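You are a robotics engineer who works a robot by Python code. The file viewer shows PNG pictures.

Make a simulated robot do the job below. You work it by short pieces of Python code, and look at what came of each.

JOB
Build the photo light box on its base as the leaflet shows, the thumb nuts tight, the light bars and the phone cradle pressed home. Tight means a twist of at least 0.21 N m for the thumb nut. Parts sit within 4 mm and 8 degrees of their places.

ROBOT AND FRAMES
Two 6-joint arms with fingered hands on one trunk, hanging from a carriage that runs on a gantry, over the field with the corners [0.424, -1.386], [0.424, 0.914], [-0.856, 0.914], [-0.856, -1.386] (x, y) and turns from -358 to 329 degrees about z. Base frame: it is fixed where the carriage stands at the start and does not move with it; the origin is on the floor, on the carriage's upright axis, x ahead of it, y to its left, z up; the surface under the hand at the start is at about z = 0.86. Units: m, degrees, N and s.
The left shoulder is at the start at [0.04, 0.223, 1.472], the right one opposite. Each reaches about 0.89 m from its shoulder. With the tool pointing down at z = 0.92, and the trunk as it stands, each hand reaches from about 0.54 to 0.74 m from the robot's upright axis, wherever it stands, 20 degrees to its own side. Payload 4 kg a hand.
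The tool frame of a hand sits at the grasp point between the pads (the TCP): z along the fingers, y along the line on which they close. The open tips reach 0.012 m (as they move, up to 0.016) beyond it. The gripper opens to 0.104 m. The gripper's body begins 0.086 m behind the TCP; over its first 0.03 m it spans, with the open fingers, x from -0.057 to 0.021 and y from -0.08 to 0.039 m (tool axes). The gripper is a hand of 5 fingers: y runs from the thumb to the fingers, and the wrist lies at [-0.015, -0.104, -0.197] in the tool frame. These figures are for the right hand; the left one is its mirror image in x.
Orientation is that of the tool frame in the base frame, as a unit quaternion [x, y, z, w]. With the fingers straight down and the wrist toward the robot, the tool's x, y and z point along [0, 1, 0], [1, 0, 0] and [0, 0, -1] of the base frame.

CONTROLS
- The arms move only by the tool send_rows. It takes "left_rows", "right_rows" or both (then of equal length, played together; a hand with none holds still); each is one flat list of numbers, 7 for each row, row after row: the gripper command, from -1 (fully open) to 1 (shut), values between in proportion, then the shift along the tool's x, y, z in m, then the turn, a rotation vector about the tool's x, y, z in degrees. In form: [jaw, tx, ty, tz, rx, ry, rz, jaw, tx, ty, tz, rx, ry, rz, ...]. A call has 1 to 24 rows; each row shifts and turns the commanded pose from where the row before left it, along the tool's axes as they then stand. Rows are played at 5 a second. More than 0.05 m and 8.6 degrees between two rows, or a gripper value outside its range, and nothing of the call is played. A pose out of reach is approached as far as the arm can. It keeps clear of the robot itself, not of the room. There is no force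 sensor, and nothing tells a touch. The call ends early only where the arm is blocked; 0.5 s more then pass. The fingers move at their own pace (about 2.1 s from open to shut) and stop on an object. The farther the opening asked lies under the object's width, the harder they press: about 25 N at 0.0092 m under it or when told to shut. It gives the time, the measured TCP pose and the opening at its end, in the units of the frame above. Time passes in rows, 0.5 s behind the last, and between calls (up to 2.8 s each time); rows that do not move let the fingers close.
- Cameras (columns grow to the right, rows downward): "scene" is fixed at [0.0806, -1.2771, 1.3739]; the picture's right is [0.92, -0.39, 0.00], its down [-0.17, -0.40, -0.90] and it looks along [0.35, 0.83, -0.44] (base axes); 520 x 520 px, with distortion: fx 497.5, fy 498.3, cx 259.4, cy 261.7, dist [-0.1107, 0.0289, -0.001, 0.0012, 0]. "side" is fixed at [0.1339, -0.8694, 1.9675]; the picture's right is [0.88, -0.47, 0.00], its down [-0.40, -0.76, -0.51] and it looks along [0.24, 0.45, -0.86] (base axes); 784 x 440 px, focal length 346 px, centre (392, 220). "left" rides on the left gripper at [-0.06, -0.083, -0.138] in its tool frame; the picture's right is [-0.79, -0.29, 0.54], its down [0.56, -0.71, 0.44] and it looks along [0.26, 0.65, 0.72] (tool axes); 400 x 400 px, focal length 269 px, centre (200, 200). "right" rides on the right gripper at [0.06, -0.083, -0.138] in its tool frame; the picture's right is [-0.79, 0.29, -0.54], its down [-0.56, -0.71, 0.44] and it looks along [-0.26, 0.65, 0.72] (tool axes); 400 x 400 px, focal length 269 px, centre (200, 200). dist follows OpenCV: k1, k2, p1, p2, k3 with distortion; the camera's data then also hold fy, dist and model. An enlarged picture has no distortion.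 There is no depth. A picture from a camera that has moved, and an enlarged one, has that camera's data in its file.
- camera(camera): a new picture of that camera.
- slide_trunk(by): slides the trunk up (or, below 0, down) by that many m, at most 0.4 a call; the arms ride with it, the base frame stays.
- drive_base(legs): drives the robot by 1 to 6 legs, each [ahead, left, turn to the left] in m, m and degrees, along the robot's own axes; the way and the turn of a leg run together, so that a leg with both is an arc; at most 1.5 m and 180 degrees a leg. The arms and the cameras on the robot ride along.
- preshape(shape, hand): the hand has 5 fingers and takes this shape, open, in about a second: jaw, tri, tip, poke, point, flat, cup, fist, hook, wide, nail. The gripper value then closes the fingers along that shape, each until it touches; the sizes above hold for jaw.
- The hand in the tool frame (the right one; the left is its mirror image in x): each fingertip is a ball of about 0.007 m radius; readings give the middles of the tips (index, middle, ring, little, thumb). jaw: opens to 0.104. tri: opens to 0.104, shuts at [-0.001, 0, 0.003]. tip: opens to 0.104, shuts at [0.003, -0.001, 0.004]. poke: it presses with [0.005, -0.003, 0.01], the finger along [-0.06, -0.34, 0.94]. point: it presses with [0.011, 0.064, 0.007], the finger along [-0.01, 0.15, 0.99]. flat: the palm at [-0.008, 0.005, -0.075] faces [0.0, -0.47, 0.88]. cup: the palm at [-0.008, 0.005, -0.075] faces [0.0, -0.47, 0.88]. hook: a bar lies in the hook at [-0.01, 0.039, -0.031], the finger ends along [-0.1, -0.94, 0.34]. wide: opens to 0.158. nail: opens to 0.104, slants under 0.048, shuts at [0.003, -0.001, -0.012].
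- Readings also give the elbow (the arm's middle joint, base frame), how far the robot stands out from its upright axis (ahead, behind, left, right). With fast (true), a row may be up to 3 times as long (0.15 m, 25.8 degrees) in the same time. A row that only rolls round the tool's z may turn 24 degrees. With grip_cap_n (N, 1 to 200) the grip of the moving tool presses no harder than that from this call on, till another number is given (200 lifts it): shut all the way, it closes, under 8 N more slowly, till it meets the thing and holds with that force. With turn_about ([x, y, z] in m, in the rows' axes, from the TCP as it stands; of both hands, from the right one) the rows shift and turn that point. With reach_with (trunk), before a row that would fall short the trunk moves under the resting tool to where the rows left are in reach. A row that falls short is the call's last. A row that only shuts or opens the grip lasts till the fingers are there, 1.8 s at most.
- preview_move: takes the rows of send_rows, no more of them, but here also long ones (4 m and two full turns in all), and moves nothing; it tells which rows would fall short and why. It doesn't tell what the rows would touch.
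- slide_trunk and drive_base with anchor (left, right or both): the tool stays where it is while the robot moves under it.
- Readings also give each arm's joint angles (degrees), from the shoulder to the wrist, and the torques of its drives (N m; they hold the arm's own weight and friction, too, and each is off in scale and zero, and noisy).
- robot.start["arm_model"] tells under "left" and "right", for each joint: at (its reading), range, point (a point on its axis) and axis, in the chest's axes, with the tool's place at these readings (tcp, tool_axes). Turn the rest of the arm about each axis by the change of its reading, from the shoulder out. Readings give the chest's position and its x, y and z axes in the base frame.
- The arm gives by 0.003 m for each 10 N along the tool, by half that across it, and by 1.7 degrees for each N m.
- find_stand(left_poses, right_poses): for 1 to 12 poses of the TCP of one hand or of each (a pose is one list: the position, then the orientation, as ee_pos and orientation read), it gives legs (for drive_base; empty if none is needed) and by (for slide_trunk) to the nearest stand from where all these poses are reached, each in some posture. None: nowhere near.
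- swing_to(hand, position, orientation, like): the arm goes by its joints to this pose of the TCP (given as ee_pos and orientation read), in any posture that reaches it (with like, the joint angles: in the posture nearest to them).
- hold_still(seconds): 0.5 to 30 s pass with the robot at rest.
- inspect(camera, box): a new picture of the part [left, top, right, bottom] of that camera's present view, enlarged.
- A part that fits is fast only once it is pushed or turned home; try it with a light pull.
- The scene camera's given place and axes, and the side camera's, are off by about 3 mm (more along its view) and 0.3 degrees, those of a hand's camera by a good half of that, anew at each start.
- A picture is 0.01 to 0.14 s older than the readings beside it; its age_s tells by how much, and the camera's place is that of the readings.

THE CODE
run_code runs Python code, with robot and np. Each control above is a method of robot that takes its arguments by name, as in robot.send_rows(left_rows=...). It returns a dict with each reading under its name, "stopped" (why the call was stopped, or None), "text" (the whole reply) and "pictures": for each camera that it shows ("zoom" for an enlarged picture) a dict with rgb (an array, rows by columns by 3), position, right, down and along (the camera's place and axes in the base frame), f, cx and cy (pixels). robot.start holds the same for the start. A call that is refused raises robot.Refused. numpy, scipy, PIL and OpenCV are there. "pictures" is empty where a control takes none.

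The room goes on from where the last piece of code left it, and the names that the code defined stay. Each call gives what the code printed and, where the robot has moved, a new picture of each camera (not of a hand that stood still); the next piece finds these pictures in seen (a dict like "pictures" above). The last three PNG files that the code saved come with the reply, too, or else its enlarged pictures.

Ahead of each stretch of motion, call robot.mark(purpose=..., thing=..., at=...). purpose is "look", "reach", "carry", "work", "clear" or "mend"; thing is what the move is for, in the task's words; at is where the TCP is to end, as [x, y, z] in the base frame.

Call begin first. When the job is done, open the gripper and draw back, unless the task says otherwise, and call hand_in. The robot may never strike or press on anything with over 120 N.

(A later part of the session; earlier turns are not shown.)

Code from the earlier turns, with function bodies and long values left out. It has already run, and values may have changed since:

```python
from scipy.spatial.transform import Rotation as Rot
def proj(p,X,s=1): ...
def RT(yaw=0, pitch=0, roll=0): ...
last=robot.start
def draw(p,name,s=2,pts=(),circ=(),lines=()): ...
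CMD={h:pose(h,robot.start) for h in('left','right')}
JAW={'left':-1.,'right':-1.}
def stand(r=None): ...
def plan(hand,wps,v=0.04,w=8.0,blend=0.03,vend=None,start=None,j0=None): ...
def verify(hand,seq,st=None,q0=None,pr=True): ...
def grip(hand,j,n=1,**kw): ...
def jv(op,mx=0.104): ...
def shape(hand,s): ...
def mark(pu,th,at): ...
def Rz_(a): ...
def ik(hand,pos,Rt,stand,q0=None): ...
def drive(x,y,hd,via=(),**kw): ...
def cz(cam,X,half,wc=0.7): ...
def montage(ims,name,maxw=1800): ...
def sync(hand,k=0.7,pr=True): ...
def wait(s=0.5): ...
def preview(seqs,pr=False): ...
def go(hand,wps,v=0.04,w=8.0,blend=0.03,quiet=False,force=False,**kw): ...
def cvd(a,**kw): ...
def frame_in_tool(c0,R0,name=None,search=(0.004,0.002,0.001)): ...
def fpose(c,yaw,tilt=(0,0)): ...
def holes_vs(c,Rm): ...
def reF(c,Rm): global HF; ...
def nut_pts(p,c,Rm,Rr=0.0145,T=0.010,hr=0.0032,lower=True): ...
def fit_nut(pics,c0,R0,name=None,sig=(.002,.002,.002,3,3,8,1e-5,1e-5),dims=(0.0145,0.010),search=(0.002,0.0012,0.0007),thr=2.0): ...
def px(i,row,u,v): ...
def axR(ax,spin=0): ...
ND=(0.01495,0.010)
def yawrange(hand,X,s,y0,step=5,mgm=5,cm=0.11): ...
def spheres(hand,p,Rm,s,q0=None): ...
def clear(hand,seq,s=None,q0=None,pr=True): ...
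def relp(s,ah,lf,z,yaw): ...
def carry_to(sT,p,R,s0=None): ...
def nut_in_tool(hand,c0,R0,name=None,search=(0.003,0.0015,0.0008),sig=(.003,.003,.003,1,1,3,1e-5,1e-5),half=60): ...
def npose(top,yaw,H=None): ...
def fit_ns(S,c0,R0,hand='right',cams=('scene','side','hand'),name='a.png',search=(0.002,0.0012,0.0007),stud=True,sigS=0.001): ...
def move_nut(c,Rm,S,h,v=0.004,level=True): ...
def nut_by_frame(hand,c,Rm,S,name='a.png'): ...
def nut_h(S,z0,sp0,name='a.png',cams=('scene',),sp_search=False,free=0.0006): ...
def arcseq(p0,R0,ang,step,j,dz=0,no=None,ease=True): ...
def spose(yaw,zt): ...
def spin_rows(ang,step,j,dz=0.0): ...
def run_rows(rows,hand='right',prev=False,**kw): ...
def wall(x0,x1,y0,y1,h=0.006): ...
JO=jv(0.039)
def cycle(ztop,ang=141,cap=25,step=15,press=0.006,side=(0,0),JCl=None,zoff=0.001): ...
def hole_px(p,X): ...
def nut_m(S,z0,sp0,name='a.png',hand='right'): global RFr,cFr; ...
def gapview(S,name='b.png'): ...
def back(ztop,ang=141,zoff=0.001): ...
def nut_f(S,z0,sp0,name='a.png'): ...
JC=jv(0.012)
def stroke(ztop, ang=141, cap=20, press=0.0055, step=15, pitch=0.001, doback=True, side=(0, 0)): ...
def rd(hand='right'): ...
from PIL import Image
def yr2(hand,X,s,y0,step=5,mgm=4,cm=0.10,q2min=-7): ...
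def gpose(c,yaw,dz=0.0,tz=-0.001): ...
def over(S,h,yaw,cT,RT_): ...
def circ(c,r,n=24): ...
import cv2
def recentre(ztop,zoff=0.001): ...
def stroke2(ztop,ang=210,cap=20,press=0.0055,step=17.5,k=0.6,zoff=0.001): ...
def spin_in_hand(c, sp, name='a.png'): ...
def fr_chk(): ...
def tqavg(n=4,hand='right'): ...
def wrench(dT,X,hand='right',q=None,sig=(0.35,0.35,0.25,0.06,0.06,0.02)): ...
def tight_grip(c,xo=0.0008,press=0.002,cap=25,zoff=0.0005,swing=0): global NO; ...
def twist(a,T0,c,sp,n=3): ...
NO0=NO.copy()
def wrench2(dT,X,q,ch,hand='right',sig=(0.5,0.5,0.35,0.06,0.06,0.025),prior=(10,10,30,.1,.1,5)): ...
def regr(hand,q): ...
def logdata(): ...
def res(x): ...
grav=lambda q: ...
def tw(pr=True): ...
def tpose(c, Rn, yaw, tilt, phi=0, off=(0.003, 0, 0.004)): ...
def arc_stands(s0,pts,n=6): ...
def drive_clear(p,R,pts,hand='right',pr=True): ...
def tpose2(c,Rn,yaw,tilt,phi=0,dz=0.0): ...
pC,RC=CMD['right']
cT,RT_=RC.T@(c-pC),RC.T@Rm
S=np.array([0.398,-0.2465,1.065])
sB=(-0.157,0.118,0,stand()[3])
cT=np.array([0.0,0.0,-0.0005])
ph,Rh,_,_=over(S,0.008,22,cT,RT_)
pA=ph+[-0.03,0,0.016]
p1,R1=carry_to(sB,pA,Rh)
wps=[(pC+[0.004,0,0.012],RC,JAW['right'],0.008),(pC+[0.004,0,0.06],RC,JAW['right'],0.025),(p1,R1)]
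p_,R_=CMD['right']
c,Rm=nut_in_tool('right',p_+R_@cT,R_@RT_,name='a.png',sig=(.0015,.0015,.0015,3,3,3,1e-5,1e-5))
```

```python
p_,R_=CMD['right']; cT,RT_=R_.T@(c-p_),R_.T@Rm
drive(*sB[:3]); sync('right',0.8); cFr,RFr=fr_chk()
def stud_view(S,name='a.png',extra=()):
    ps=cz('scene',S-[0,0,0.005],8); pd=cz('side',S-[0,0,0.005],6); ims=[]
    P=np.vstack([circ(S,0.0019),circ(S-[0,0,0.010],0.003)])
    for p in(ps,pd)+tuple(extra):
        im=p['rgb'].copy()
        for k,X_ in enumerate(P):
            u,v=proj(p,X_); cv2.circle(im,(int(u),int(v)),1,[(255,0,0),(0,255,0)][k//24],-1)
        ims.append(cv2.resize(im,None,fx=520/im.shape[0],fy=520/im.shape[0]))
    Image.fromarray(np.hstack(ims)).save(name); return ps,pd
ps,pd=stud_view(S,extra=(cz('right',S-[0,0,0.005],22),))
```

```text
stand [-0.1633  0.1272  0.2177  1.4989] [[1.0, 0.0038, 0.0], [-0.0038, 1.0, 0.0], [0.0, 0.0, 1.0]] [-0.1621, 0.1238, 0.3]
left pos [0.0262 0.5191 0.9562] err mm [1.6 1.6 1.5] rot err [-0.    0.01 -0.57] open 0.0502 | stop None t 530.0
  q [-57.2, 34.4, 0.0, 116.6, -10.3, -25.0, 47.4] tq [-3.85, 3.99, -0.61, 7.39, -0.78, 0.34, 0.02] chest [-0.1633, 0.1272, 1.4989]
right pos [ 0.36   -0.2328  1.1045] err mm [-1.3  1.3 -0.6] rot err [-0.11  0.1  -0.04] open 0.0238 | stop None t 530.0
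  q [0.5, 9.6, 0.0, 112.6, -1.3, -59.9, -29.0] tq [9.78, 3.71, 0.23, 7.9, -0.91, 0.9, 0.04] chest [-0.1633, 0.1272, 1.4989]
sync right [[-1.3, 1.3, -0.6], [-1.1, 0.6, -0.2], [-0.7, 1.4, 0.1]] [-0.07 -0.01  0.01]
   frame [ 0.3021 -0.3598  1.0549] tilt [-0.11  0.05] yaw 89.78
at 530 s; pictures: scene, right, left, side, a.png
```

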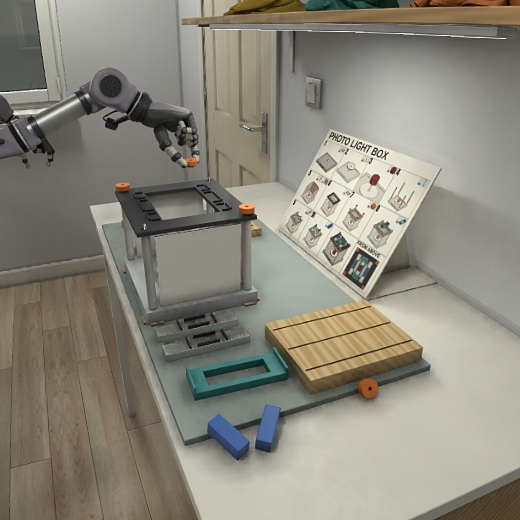

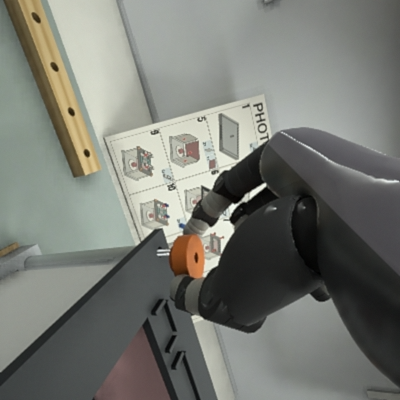

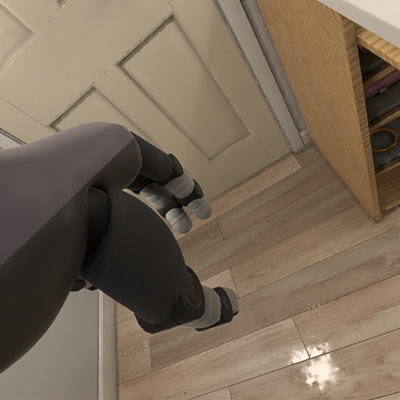

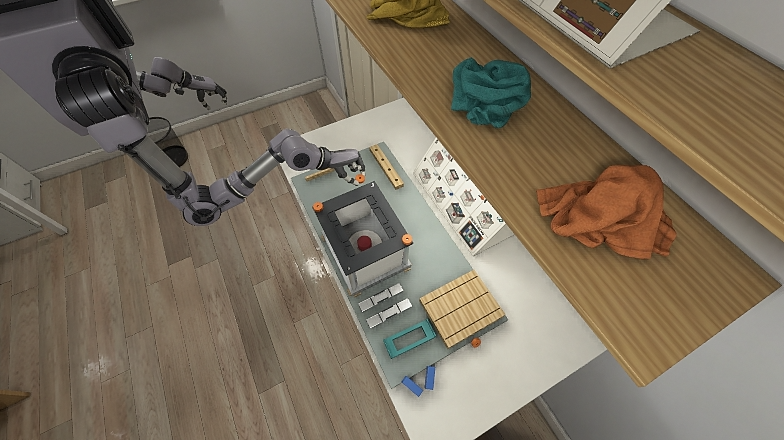

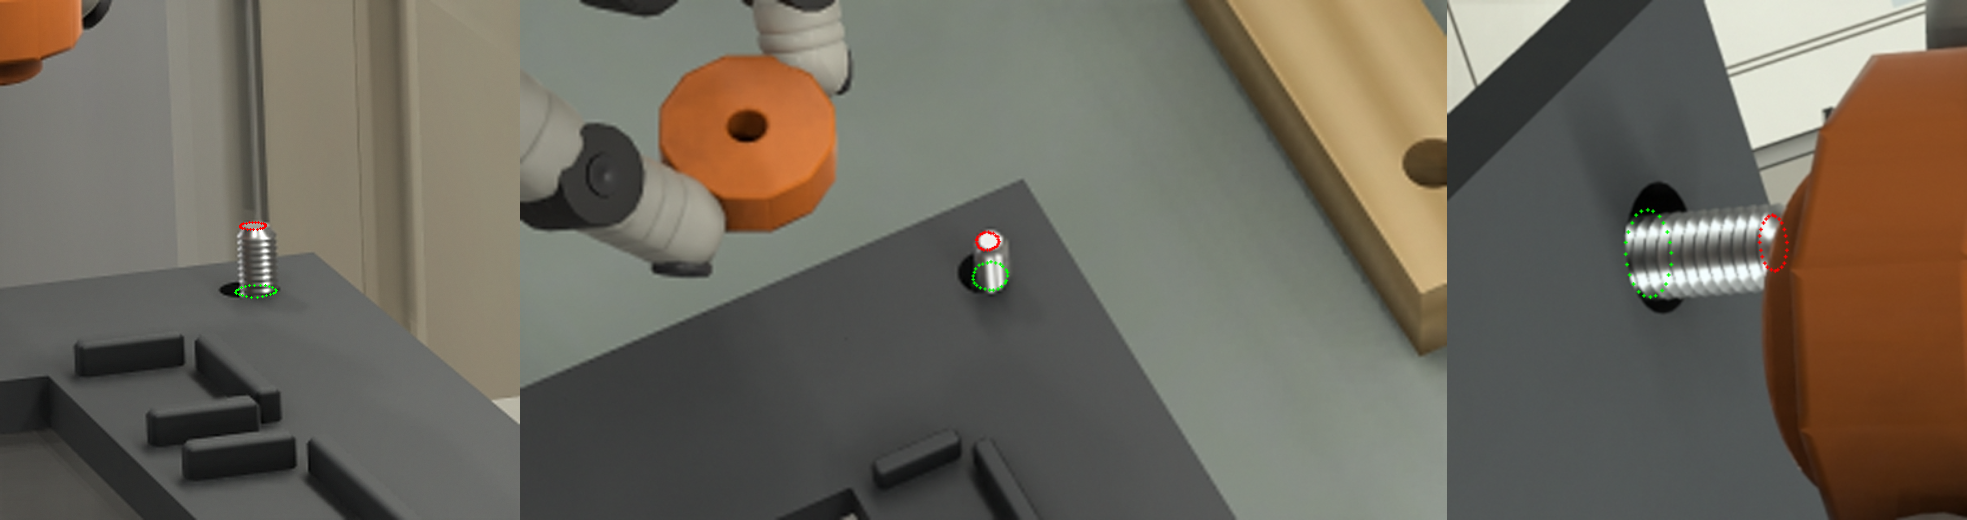

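```python
S=np.array([0.3982,-0.2467,1.065]); p_,R_=CMD['right']
c,Rm=fit_nut([cz('scene',p_,16),cz('side',p_,11)],p_+R_@cT,R_@RT_,dims=ND,sig=(.003,.003,.003,3,3,5,1e-5,1e-5),search=(0.003,0.0015,0.0008))
cT,RT_=R_.T@(c-p_),R_.T@Rm; print(cT)
D=Rot.from_rotvec(np.cross(Rm[:,2],[0,0,1.])).as_matrix(); R1=D@R_; c1=S+[0,0,0.0175]; p1=c1-R1@cT
go('right',[(p1+[-0.004,0.001,0.007],R1,JAW['right'],0.015),(p1,R1,JAW['right'],0.004)],w=2,blend=0.006); wait(0.5)
c,Rm,_=fit_ns(S,c1,R1@RT_,stud=False,cams=('scene','side'),search=(0.003,0.0015,0.0008))
```

```text
edges 47 / 55 inl 39 med mm 0.12
  edges 48 / 55 inl 45 med mm 0.09
nut top [ 0.3617 -0.233   1.1037] axis [ 0.001 -0.042  0.999] spin 18.0 dims [14.95 10.  ]
[0.0004 0.0011 0.0014]
verify right rows 6 margin 32.2 err 0.0 min|q6| 54 max step 3 end q [  6.   9.   0. 102.  -3. -54. -31.]
right pos [ 0.3957 -0.2457  1.0827] err mm [-1.2  1.1 -1. ] rot err [ 0.28 -0.13 -0.07] open 0.0239 | stop None t 531.7
  q [5.4, 9.3, 0.0, 102.2, -2.4, -54.0, -30.6] tq [11.61, 4.2, 0.25, 7.9, -0.92, 0.99, 0.08] chest [-0.1633, 0.1276, 1.4989]
  edges 54 / 62 inl 46 med mm 0.12
  edges 49 / 55 inl 44 med mm 0.09
nut top [ 0.3972 -0.247   1.082 ] axis [0.004 0.001 1.   ] stud [ 0.3982 -0.2467  1.065 ] | bottom - stud top mm [-1.04 -0.29  2.03] cam [0. 0. 0.] spin 18.1
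at 532 s; pictures: scene, right, side, a.png
```

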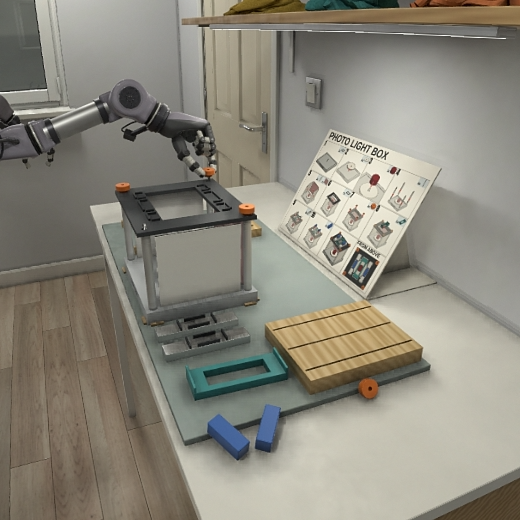

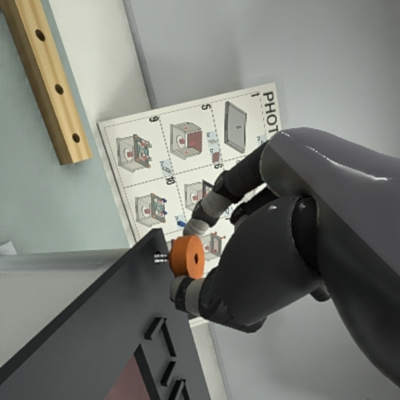

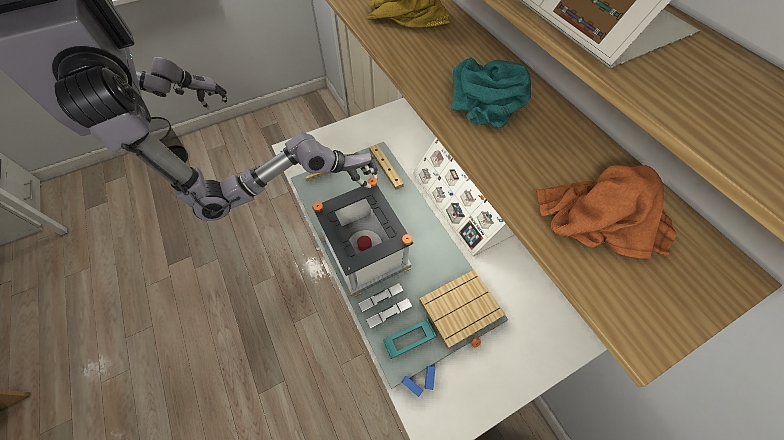

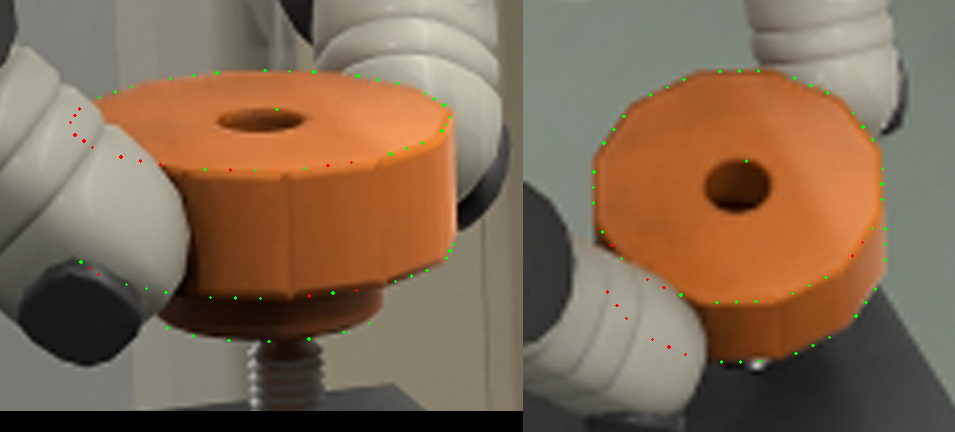

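```python
p_,R_=CMD['right']; d1=np.array([0.0009,0.0003,-0.0012]); d=np.array([0.0008,0.0003,-0.0084])
go('right',[(p_+d1,R_,JAW['right'],0.001),(p_+d,R_,JAW['right'],0.002)],blend=0.0005,quiet=True); wait(0.5); tw()
c,Rm,_=fit_ns(S,c+d+[0,0,0.0004],Rm,stud=False,cams=('scene','side')); print('gap',(c[2]-1.07)*1e3)
```

```text
yaw 25 open 0.0238 F [-0.4  0.1 -0.3] twist 0.00 err [ 1.   0.  -0.9]
  edges 53 / 62 inl 44 med mm 0.12
  edges 49 / 55 inl 45 med mm 0.1
nut top [ 0.3982 -0.2465  1.0739] axis [-0.003  0.003  1.   ] stud [ 0.3982 -0.2467  1.065 ] | bottom - stud top mm [ 0.09  0.13 -6.05] cam [0. 0. 0.] spin 18.1
gap 3.9488283384285783
at 534 s; pictures: scene, right, side, a.png
```

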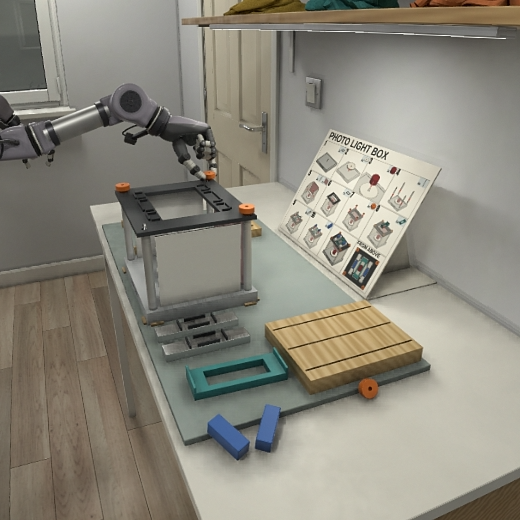

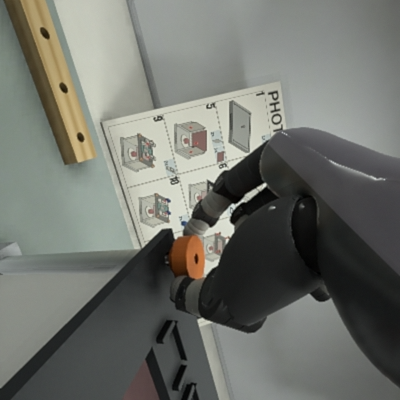

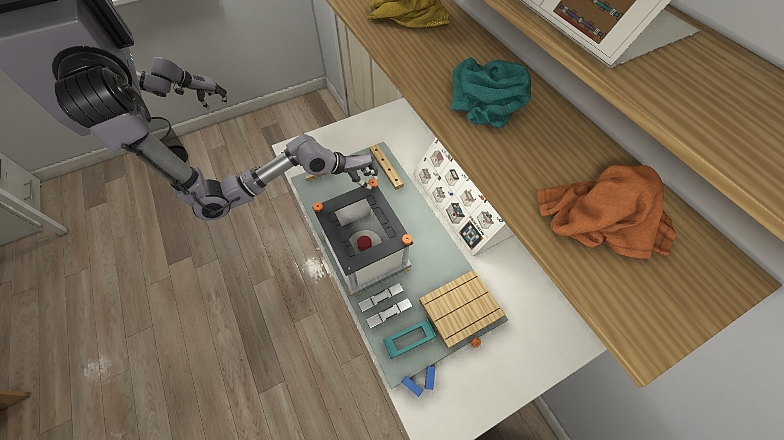

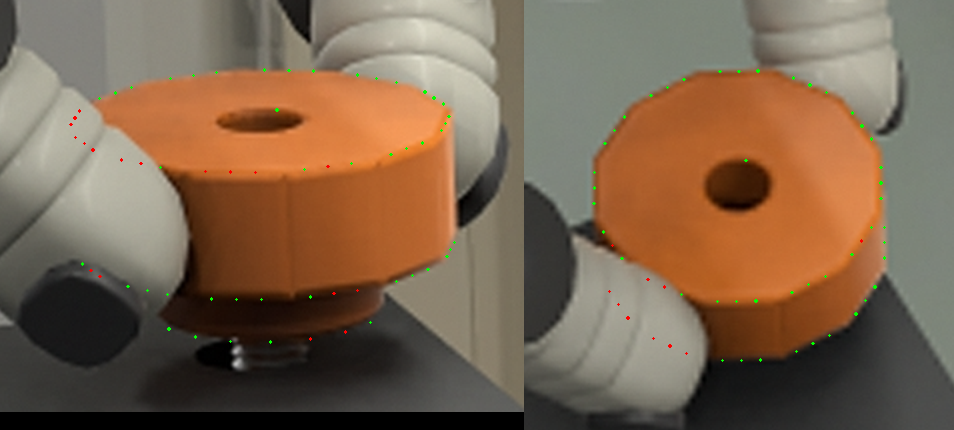

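```python
NO=NO0.copy(); PV=np.array([0.3982,-0.2466,0]); p_,R_=CMD['right']
mark('work','thumb nut',[PV[0],PV[1],1.073])
top=np.array([PV[0],PV[1],1.073])
grip('right',jv(0.046),1,quiet=True,grip_cap_n=200)
go('right',[(p_+[0,0,0.010],R_,jv(0.06),0.008),(top+[0,0,0.024]-RT(70)@NO,RT(70),jv(0.09))],w=8.3,blend=0.004); shape('right','tri')
go('right',[(top+[0,0,0.012]-RT(92)@NO,RT(92),jv(0.05),0.004),(top-RT(95)@NO,RT(95),JO,0.005)],w=4,blend=0.003); wait(0.5); rd()
c_,sp=nut_f(S,1.074,18)
```

```text
verify right rows 10 margin 17.6 err 0.0 min|q6| 53 max step 12 end q [ 33.  27.   0.  74.  60. -97. -69.]
right pos [ 0.3967 -0.2472  1.0975] err mm [0.1 0.4 0.5] rot err [0.04 0.23 0.08] open 0.0929 | stop None t 538.4
  q [33.3, 26.5, 0.0, 73.7, 59.5, -97.7, -69.0] tq [17.03, 6.84, 0.23, 7.3, -0.08, 0.22, 0.06] chest [-0.1633, 0.1276, 1.4989]
0.0961 [[0.011, 0.0569, 0.0027], [-0.0097, 0.0532, 0.0049], [-0.0262, -0.0065, -0.0558], [-0.0418, -0.0102, -0.0618], [0.0004, -0.0588, 0.0015]]
verify right rows 9 margin 7.7 err 0.0 min|q6| 98 max step 5 end q [  46.   21.    0.   49.   51. -107. -101.]
right pos [ 0.3972 -0.2477  1.0722] err mm [ 0.1  0.5 -0.8] rot err [0.11 0.   0.04] open 0.037 | stop None t 541.8
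  q [45.9, 21.5, 0.0, 49.3, 51.6, -106.9, -100.8] tq [19.53, 6.14, 0.31, 7.23, -0.06, -0.22, 0.06] chest [-0.1633, 0.1276, 1.4989]
yaw 95.0 open 0.038 tq [19.51, 5.94, 0.3, 6.87, -0.04, -0.2, 0.04] err [ 0.1  0.4 -0.7] rot [0.11 0.   0.04]
inl 40 37 True False nut [ 0.3981 -0.2468  1.074 ] gap mm 3.97 spin 4.3 tilt [-0.6  0.1]
at 542 s; pictures: scene, right, side, a.png
```

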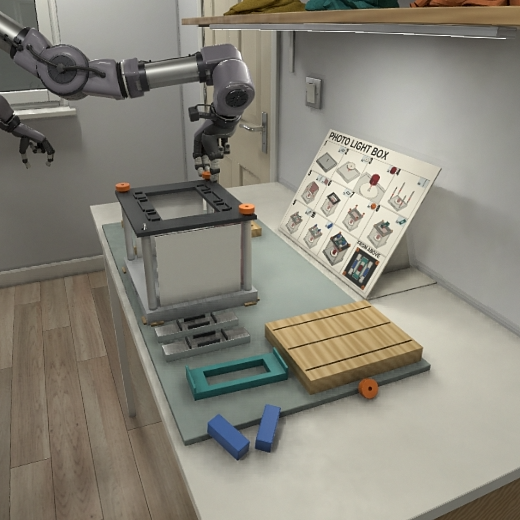

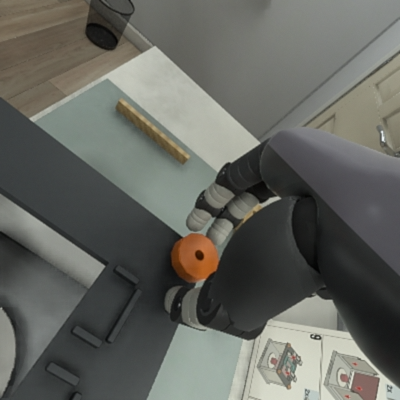

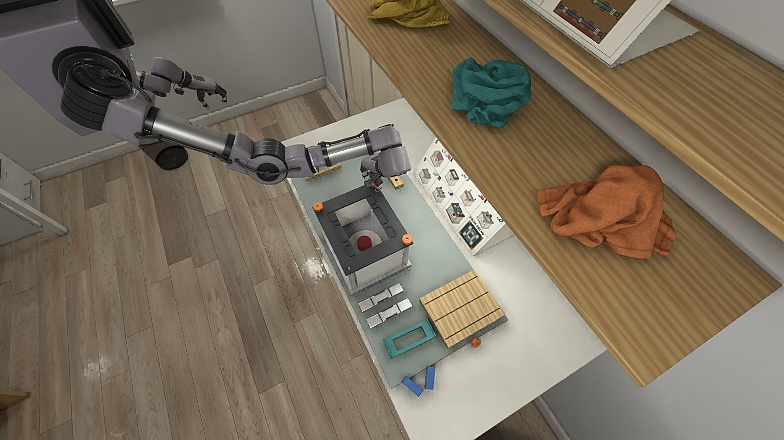

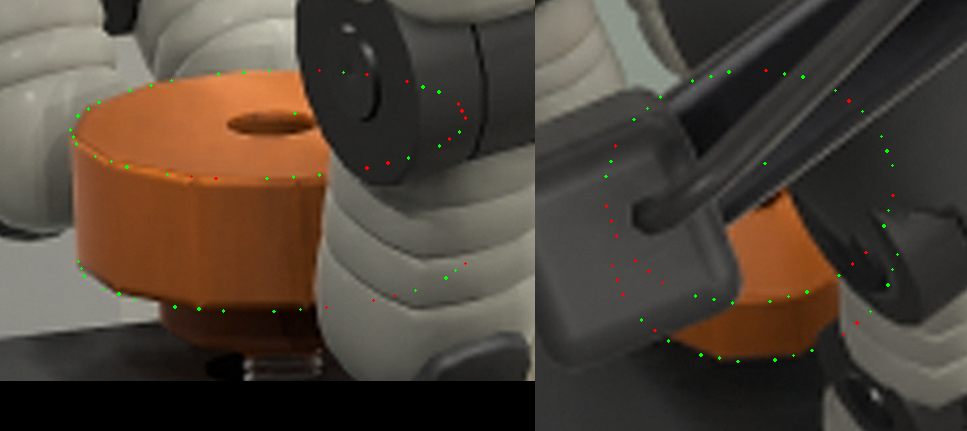

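```python
t=run_rows([[JC,0,0,0.005,0,0,0]]+spin_rows(-210,17.5,JC),prev=True); print(t[:200]); assert t.startswith('every row')
z=1.074
for i in range(3):
    z=stroke2(z); tw(); run_rows(back(z,210 if i<2 else 135))
wait(0.5); rd()
c,sp=nut_f(S,z,17)
```

```text
every row is in reach
right fingertips at the last pose, as now bent (base frame): [[0.397, -0.272, 1.064], [0.38, -0.266, 1.064], [0.38, -0.228, 1.123], [0.367, -0.219, 1.13], [0.412, -0.221, 1.065]]
[ 0.3  0.1 -0.1] yaw -115.0 open 0.0213 tq [16.61, 1.0, 0.24, 4.95, -0.31, 0.09, -0.04] err [ 0.9 -0.8  3.5] rot [-0.14 -0.09  0.14]
yaw -115 open 0.0213 F [ 1.1 -0.5 -7.1] twist -0.01 err [ 0.9 -0.8  3.5]
[ 0.  -0.7  0.7] yaw -114.9 open 0.0219 tq [16.5, 0.45, 0.25, 4.9, -0.32, 0.17, 0.04] err [ 0.2 -2.5  4.2] rot [-0.25 -0.06  0.05]
yaw -115 open 0.0219 F [ 1.5 -0.3 -7.3] twist 0.06 err [ 0.2 -2.5  4.2]
[-0.   1.2  0.2] yaw -114.8 open 0.0208 tq [17.25, 0.92, 0.16, 5.42, -0.47, -0.09, 0.02] err [ 0.6 -0.   3.9] rot [-0.22  0.05 -0.35]
yaw -115 open 0.0208 F [ 0.8  0.1 -5.4] twist 0.08 err [ 0.6 -0.   3.9]
yaw 20.2 open 0.0385 tq [14.03, 7.61, 0.23, 7.19, -0.6, 0.65, 0.06] err [0.5 1.1 0.9] rot [ 0.03 -0.16 -0.22]
inl 52 48 True True nut [ 0.3991 -0.2467  1.0723] gap mm 2.26 spin 16.3 tilt [0.2 0.1]
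at 567 s; pictures: scene, right, side, a.png
```

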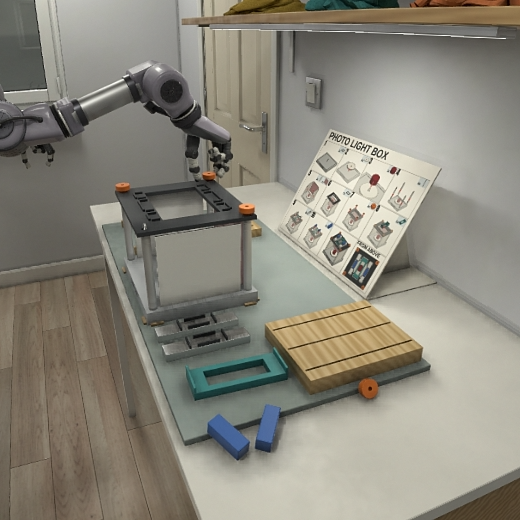

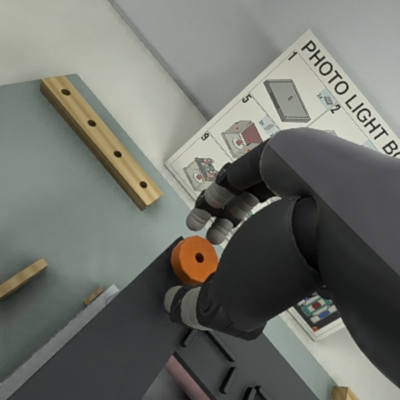

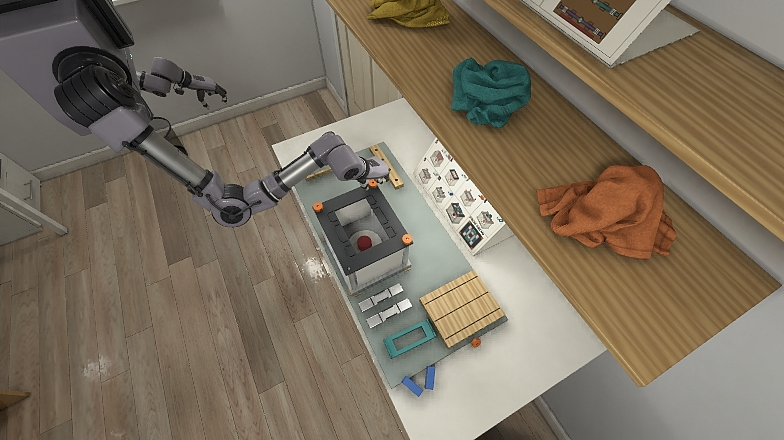

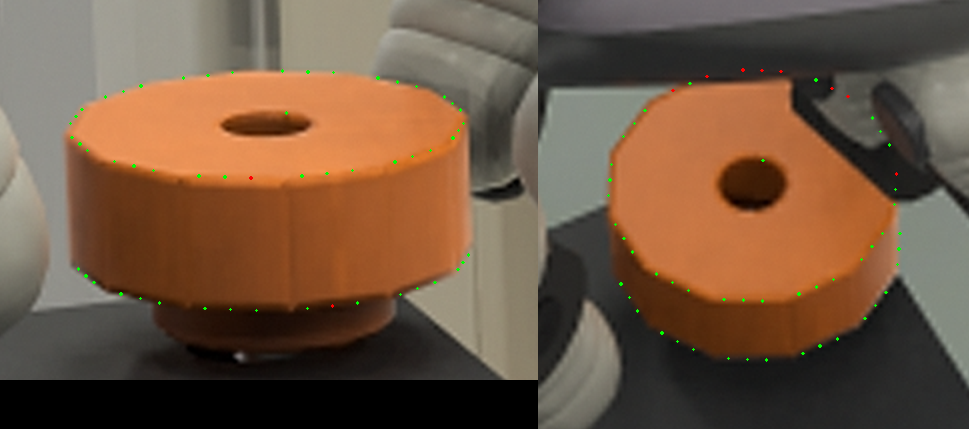

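```python
PV=np.array([0.3985,-0.2466,0]); z=1.0723
run_rows(spin_rows(75,22,JO))
for i in range(3):
    z=stroke2(z,zoff=0.0005 if i>=1 else 0.001); tw(); run_rows(back(z,210 if i<2 else 135,zoff=0.0003))
wait(0.5); rd()
c,sp=nut_f(S,z,16)
```

```text
[-0.1 -0.   0.3] yaw -114.8 open 0.0207 tq [16.5, -0.36, 0.31, 5.84, -0.27, 0.67, 0.07] err [ 0.5 -1.4  3.8] rot [-0.3  -0.29 -0.13]
yaw -115 open 0.0207 F [ 3.5  0.2 -7.4] twist -0.00 err [ 0.5 -1.4  3.8]
[0.2 0.3 0.4] yaw -115.0 open 0.0228 tq [16.98, 0.67, 0.25, 5.8, -0.44, 0.08, 0.02] err [ 0.7 -1.2  4.3] rot [-0.27 -0.17  0.16]
yaw -115 open 0.0228 F [ 1.3  0.1 -5.7] twist 0.05 err [ 0.7 -1.2  4.3]
[-0.2 -0.1  0.5] yaw -114.9 open 0.0206 tq [17.53, 0.76, 0.17, 5.53, -0.37, 0.18, -0.01] err [ 1.  -0.7  3.8] rot [-0.07 -0.34  0.11]
yaw -115 open 0.0206 F [ 1.8  0.2 -5.8] twist 0.02 err [ 1.  -0.7  3.8]
yaw 20.1 open 0.0394 tq [13.68, 7.36, 0.24, 7.37, -0.58, 0.69, 0.06] err [1.  0.6 0.1] rot [-0.16 -0.03 -0.12]
inl 52 48 True True nut [ 0.399  -0.2461  1.0705] gap mm 0.51 spin 19.1 tilt [0.1 0.2]
at 594 s; pictures: scene, side, a.png
```

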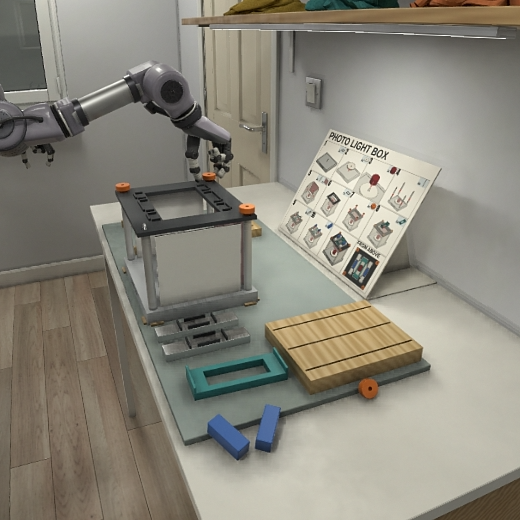

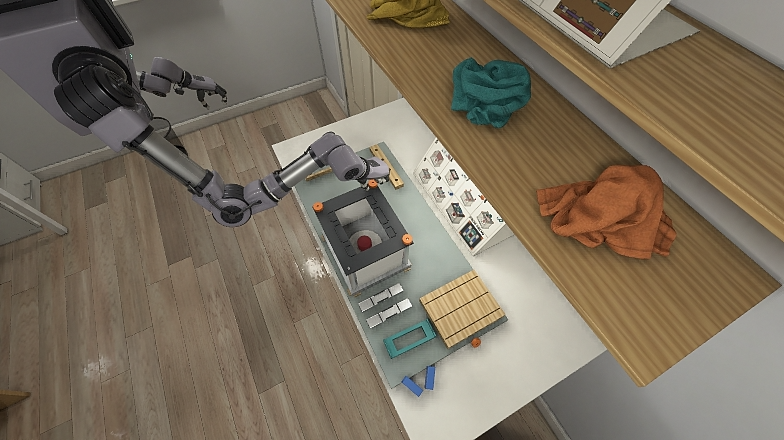

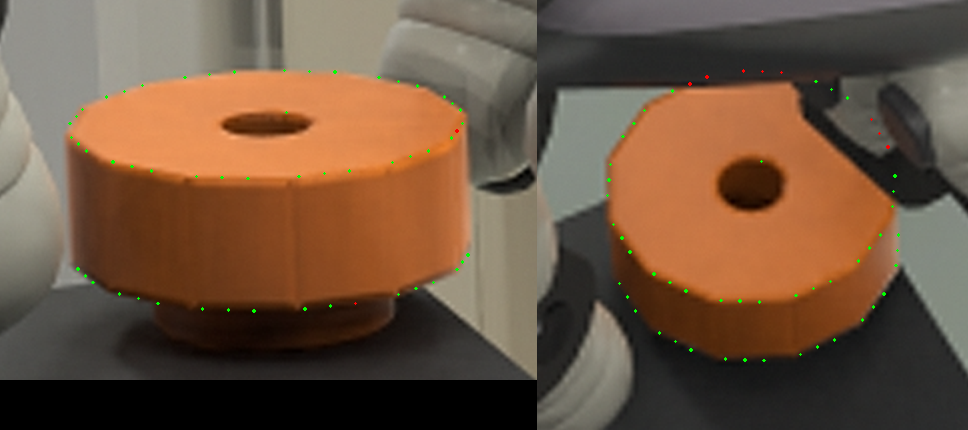

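```python
PV=np.array([0.3987,-0.2464,0]); NO=np.array([-0.0008,0.0015,0])
run_rows(spin_rows(75,22,JO))
stroke2(1.0705,ang=130,zoff=0.0002,cap=21); t=tw(); sp=spin_in_hand(c,sp)
for i in range(4):
    run_rows(spin_rows(-19,9.5,JC)); t=tw(); sp=spin_in_hand(c,sp)
    if t>0.31: break
fr_chk()
montage([draw(cz('right',c,60),None,1.5),draw(cz('scene',c-[0,0,0.005],14),None,1.15)],'a.png')
```

```text
[-0.1 -0.7  0.4] yaw -34.8 open 0.0213 tq [11.1, 2.4, 0.13, 4.86, -0.69, 0.15, -0.04] err [ 0.9 -0.5  5.3] rot [-0.35 -0.31  0.06]
yaw -35 open 0.0213 F [ 1.1 -1.  -7. ] twist 0.03 err [ 0.9 -0.5  5.3]
   spin scene 8.0 (48) hand 10.0 (44) | minus yaw: 12.7 14.8
yaw -54 open 0.021 F [ 0.9 -0.6 -5. ] twist 0.10 err [ 0.6 -0.6  5.5]
   spin scene 25.1 (46) hand 22.3 (46) | minus yaw: 18.9 16.1
yaw -73 open 0.0206 F [ 1.3  0.1 -5.3] twist 0.12 err [-0.1 -0.4  4.5]
   spin scene 1.0 (43) hand 3.4 (41) | minus yaw: 13.8 16.2
yaw -92 open 0.0203 F [ 2.8 -0.9 -5.9] twist 0.18 err [ 0.9 -1.   5.3]
   spin scene 4.5 (44) hand 16.3 (43) | minus yaw: 6.3 18.1
yaw -111 open 0.0203 F [ 2.7  0.6 -6. ] twist 0.15 err [ 0.1 -0.8  5.4]
   spin scene 21.0 (39) hand 25.6 (46) | minus yaw: 11.8 16.3
   frame [ 0.3029 -0.3598  1.0551] tilt [0.04 0.04] yaw 89.81
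at 603 s; pictures: scene, right, side, a.png
```

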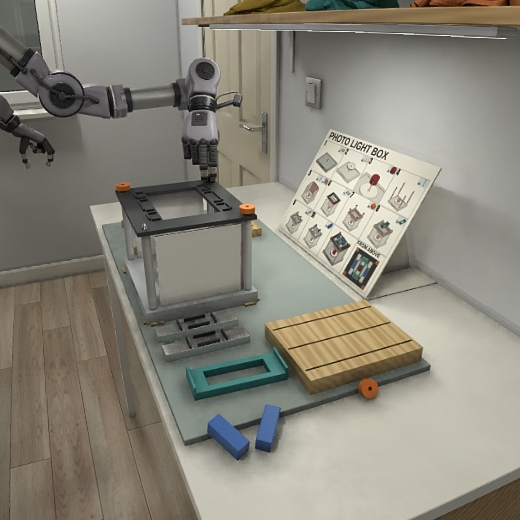

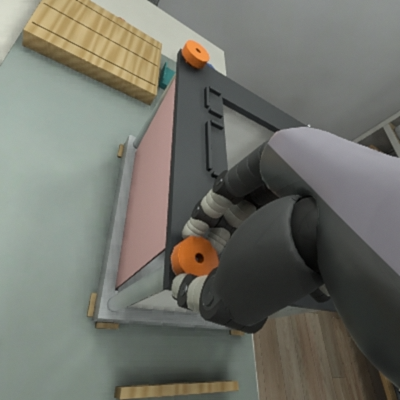

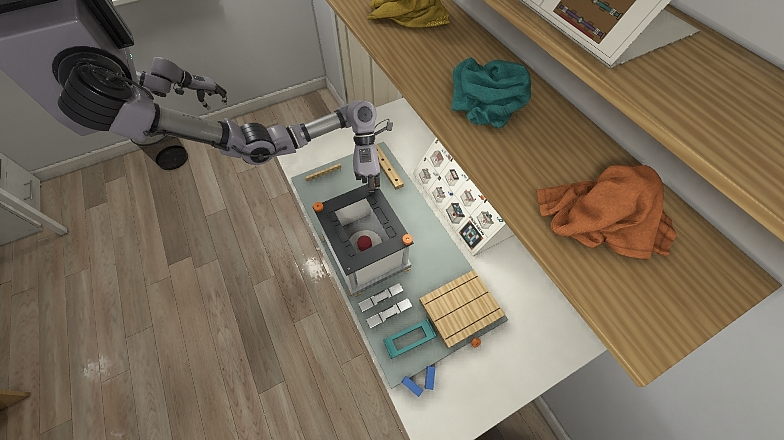

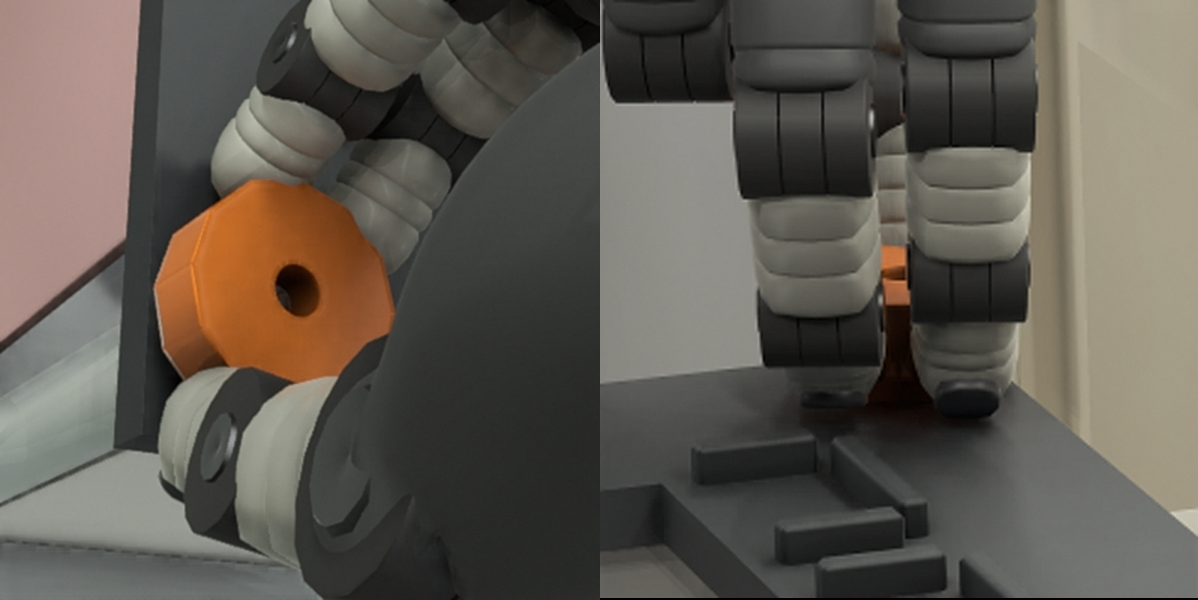

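```python
run_rows(back(1.070,161,zoff=0.0002)); wait(0.5); c,sp=nut_f(S,1.070,sp); sp=spin_in_hand(c,sp)
PV=np.array([c[0]-0.0003,c[1]-0.0002,0])
stroke2(1.070,ang=30,step=10,zoff=0.0002,cap=22); t=tw(); sp=spin_in_hand(c,sp)
for i in range(3):
    if t>0.31: break
    run_rows(spin_rows(-17,8.5,JC)); t=tw(); sp=spin_in_hand(c,sp)
fr_chk()
montage([draw(cz('right',c,60),None,1.5),draw(cz('scene',c-[0,0,0.005],14),None,1.15)],'a.png')
```

```text
inl 44 46 True False nut [ 0.3993 -0.2465  1.0698] gap mm -0.2 spin 12.4 tilt [-1.   0.1]
   spin scene 21.3 (41) hand 27.4 (51) | minus yaw: 1.0 7.2
[-0.6  0.   0.9] yaw 20.1 open 0.0223 tq [11.17, 7.36, 0.24, 5.1, -1.23, 0.72, 0.02] err [0.4 0.3 3.6] rot [0.16 0.03 0.29]
yaw 20 open 0.0223 F [ 2.9 -2.6 -6.9] twist 0.25 err [0.4 0.3 3.6]
   spin scene 0.6 (46) hand 10.6 (45) | minus yaw: 10.5 20.5
yaw 3 open 0.0223 F [ 2.3 -1.9 -5.9] twist 0.24 err [ 0.3 -0.   3.5]
   spin scene 22.7 (49) hand 21.5 (47) | minus yaw: 19.6 18.5
yaw -14 open 0.022 F [ 0.6 -1.1 -4.8] twist 0.30 err [ 0.3 -0.3  3.1]
   spin scene 5.2 (50) hand 7.7 (46) | minus yaw: 19.1 21.6
yaw -31 open 0.022 F [ 2.2 -1.  -5.7] twist 0.37 err [2.6 0.1 2.7]
   spin scene 9.9 (49) hand 21.0 (43) | minus yaw: 10.9 22.0
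   frame [ 0.3023 -0.3601  1.0549] tilt [-0.02  0.03] yaw 89.74
at 613 s; pictures: scene, right, side, a.png
```

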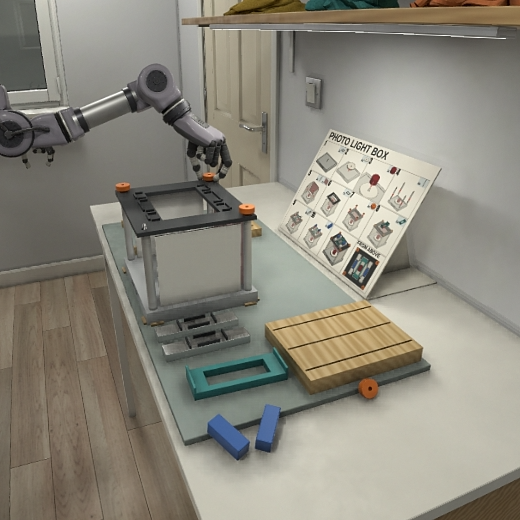

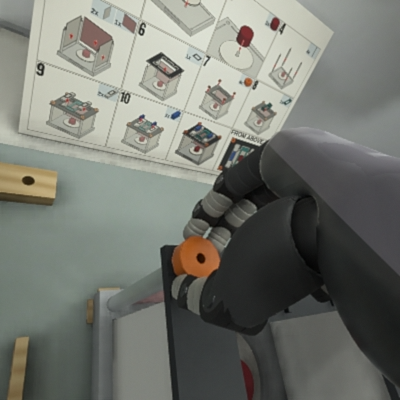

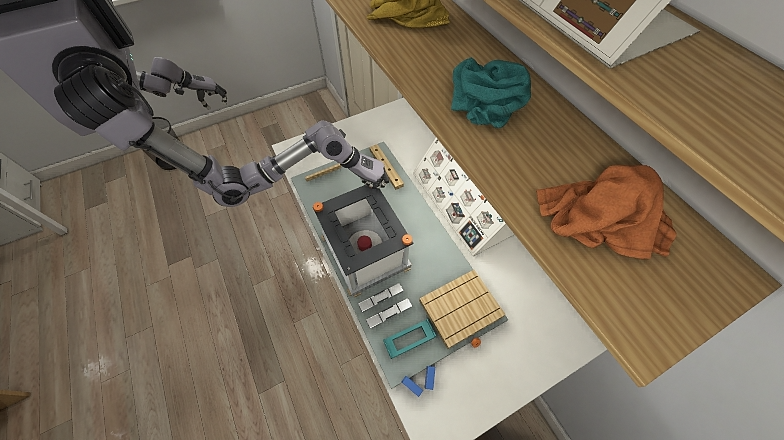

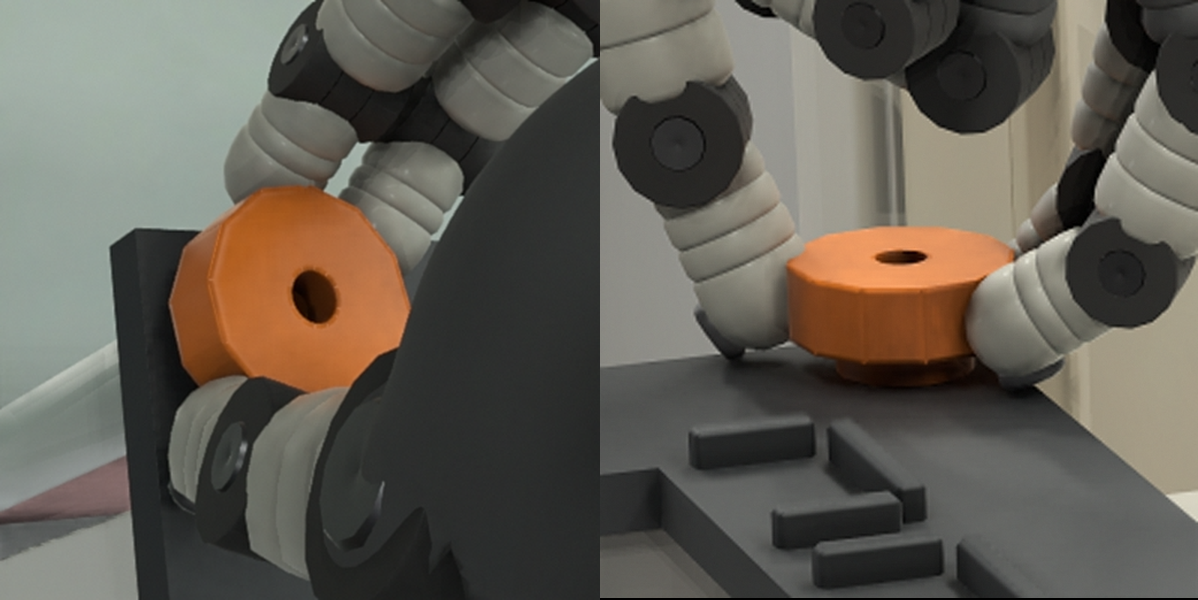

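```python
for i in range(2): wait(0.5); tw()
SF=np.array([0.2083,-0.246,1.070])
cF,spF=nut_f(SF,1.070,9,name='b.png')
print(yr2('right',SF,stand(),10))
p0,R0=CMD['right']
for y0 in(40,):
    wps=[(p0+[0,0,0.028],R0,jv(0.046),0.015),(SF+[0.02,0,0.035]-RT(y0)@NO,RT(y0),jv(0.046)),(SF+[0,0,0.012]-RT(y0)@NO,RT(y0),jv(0.044),0.015)]
    seq=plan('right',wps,blend=0.015); clear('right',seq,q0=np.array(last['right_joint angles'])); verify('right',seq)
    seq+=[(SF-RT(y)@NO,RT(y),JO) for y in range(y0,-31,-8)]
    print(preview({'right':seq})['text'][:300]); print([np.round(ik('right',p,R,stand())[0][[1,3]]).tolist() for p,R,j in seq[-9:]])
```

```text
yaw -31 open 0.022 F [ 0.7 -1.4 -5.5] twist 0.33 err [ 2.4 -0.   2.8]
yaw -31 open 0.0218 F [ 0.1 -2.1 -4.9] twist 0.28 err [2.4 0.2 2.8]
inl 55 55 True True nut [ 0.2082 -0.2466  1.0702] gap mm 0.18 spin 10.0 tilt [ 0.3 -0. ]
([-30, 110], ['self', 'lim6'])
  clear {'box': (18, 'kn')} mg 19 cond 0.11 e 0.0 q [-29  67 125  62 -41 -11]
verify right rows 14 margin 19.1 err 0.0 min|q6| 41 max step 9 end q [-29.  67.   0. 125.  62. -41. -11.]
every row is in reach
right fingertips at the last pose, as now bent (base frame): [[0.224, -0.244, 1.068], [0.219, -0.26, 1.068], [0.192, -0.267, 1.137], [0.183, -0.28, 1.142], [0.194, -0.231, 1.069]]
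[[62.0, 123.0], [60.0, 125.0], [56.0, 126.0], [51.0, 127.0], [45.0, 128.0], [39.0, 129.0], [33.0, 129.0], [27.0, 129.0], [21.0, 128.0]]
at 614 s; pictures: scene, side, b.png
```

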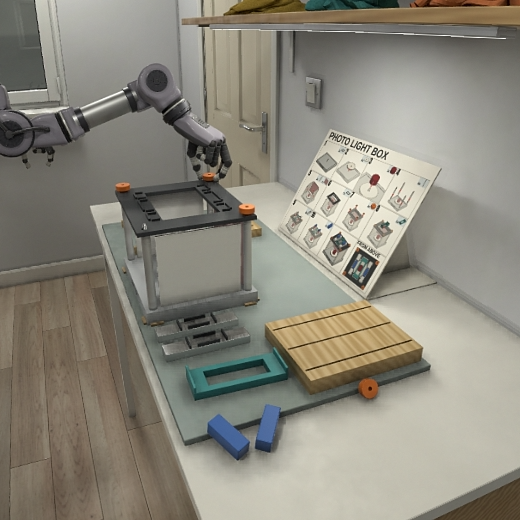

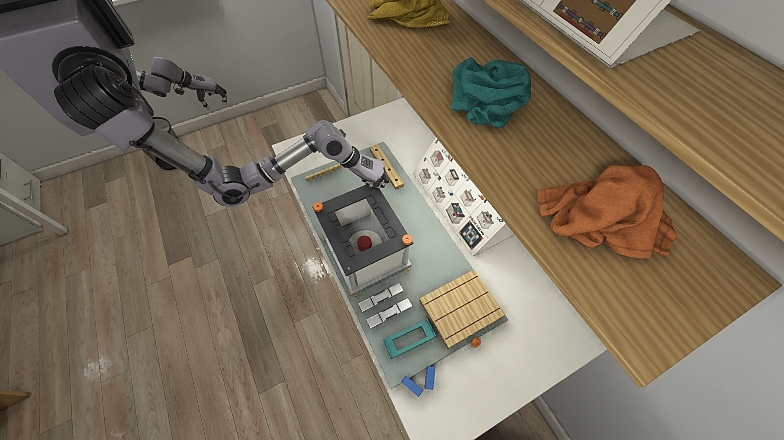

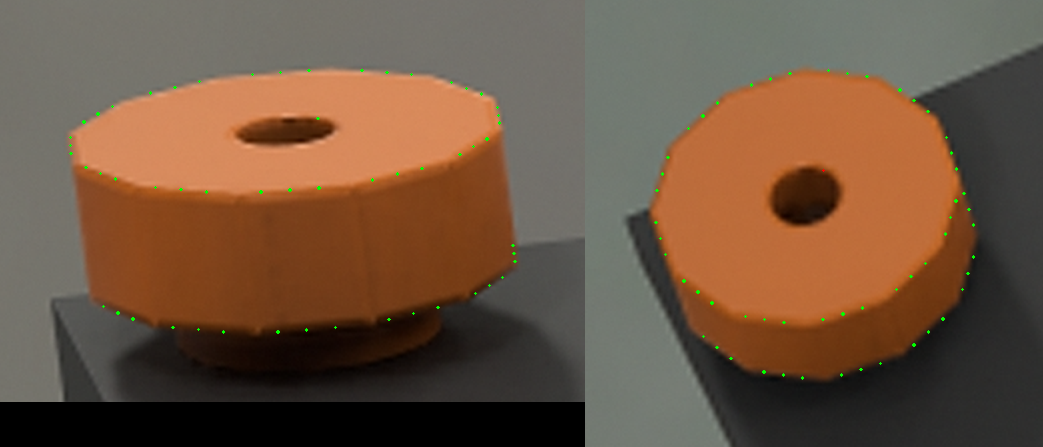

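```python
run_rows(spin_rows(-12,6,JC)); tw(); sp=spin_in_hand(c,sp)
run_rows([[JO,0,0,-0.004,0,0,0],[JO,0,0,0,0,0,0]]); sync('right',0.8); p0,R0=CMD['right']
SF=np.array([0.2083,-0.2463,1.070]); y0=32
mark('reach','thumb nut',SF)
wps=[(p0+[0,0,0.026],R0,jv(0.046),0.015),(SF+[0.02,0,0.033]-RT(y0)@NO,RT(y0),jv(0.046)),(SF+[0,0,0.014]-RT(y0)@NO,RT(y0),jv(0.044),0.012)]
go('right',wps,blend=0.015); wait(0.5); sync('right',0.8)
cF2,_=nut_in_tool('right',SF,Rz_(9),name='a.png')
c_,sp_=nut_f(np.array([0.399,-0.2463,1.065]),1.070,10,name='b.png')
```

```text
yaw -43 open 0.021 F [-3.1 -5.8 -4.5] twist 0.26 err [4.3 2.6 3.8]
   spin scene 25.0 (50) hand 11.2 (32) | minus yaw: 8.0 24.1
sync right [[1.5, 0.0, 0.8], [0.4, 0.1, -0.1], [1.7, -0.2, 1.4]] [-0.11 -0.05 -0.04]
verify right rows 15 margin 17.4 err 0.0 min|q6| 40 max step 10 end q [-32.  67.   0. 127.  51. -40.   4.]
right pos [ 0.2054 -0.2443  1.0847] err mm [-1.2  2.1  0.7] rot err [-0.1   0.06  0.  ] open 0.045 | stop None t 619.3
  q [-32.5, 67.1, 0.0, 126.8, 50.5, -39.6, 4.1] tq [5.07, 10.39, 0.17, 4.69, -0.94, 0.63, -0.02] chest [-0.1638, 0.128, 1.4978]
sync right [[-1.1, 2.2, 0.8], [-1.1, 0.6, 0.2], [0.6, -0.2, 0.2]] [-0.06  0.05  0.01]
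  edges 52 / 52 inl 49 med mm 0.1
nut top [ 0.2065 -0.2458  1.0722] axis [ 0.032 -0.004  0.999] spin 9.0 dims [14.95 10.  ]
nut top in tool mm [-0.3  0.2 12.1] axis in tool [-0.021  0.024 -0.999]
inl 54 54 True True nut [ 0.3992 -0.2467  1.0699] gap mm -0.12 spin 18.4 tilt [-0.1  0. ]
at 620 s; pictures: scene, right, side, a.png, b.png
```

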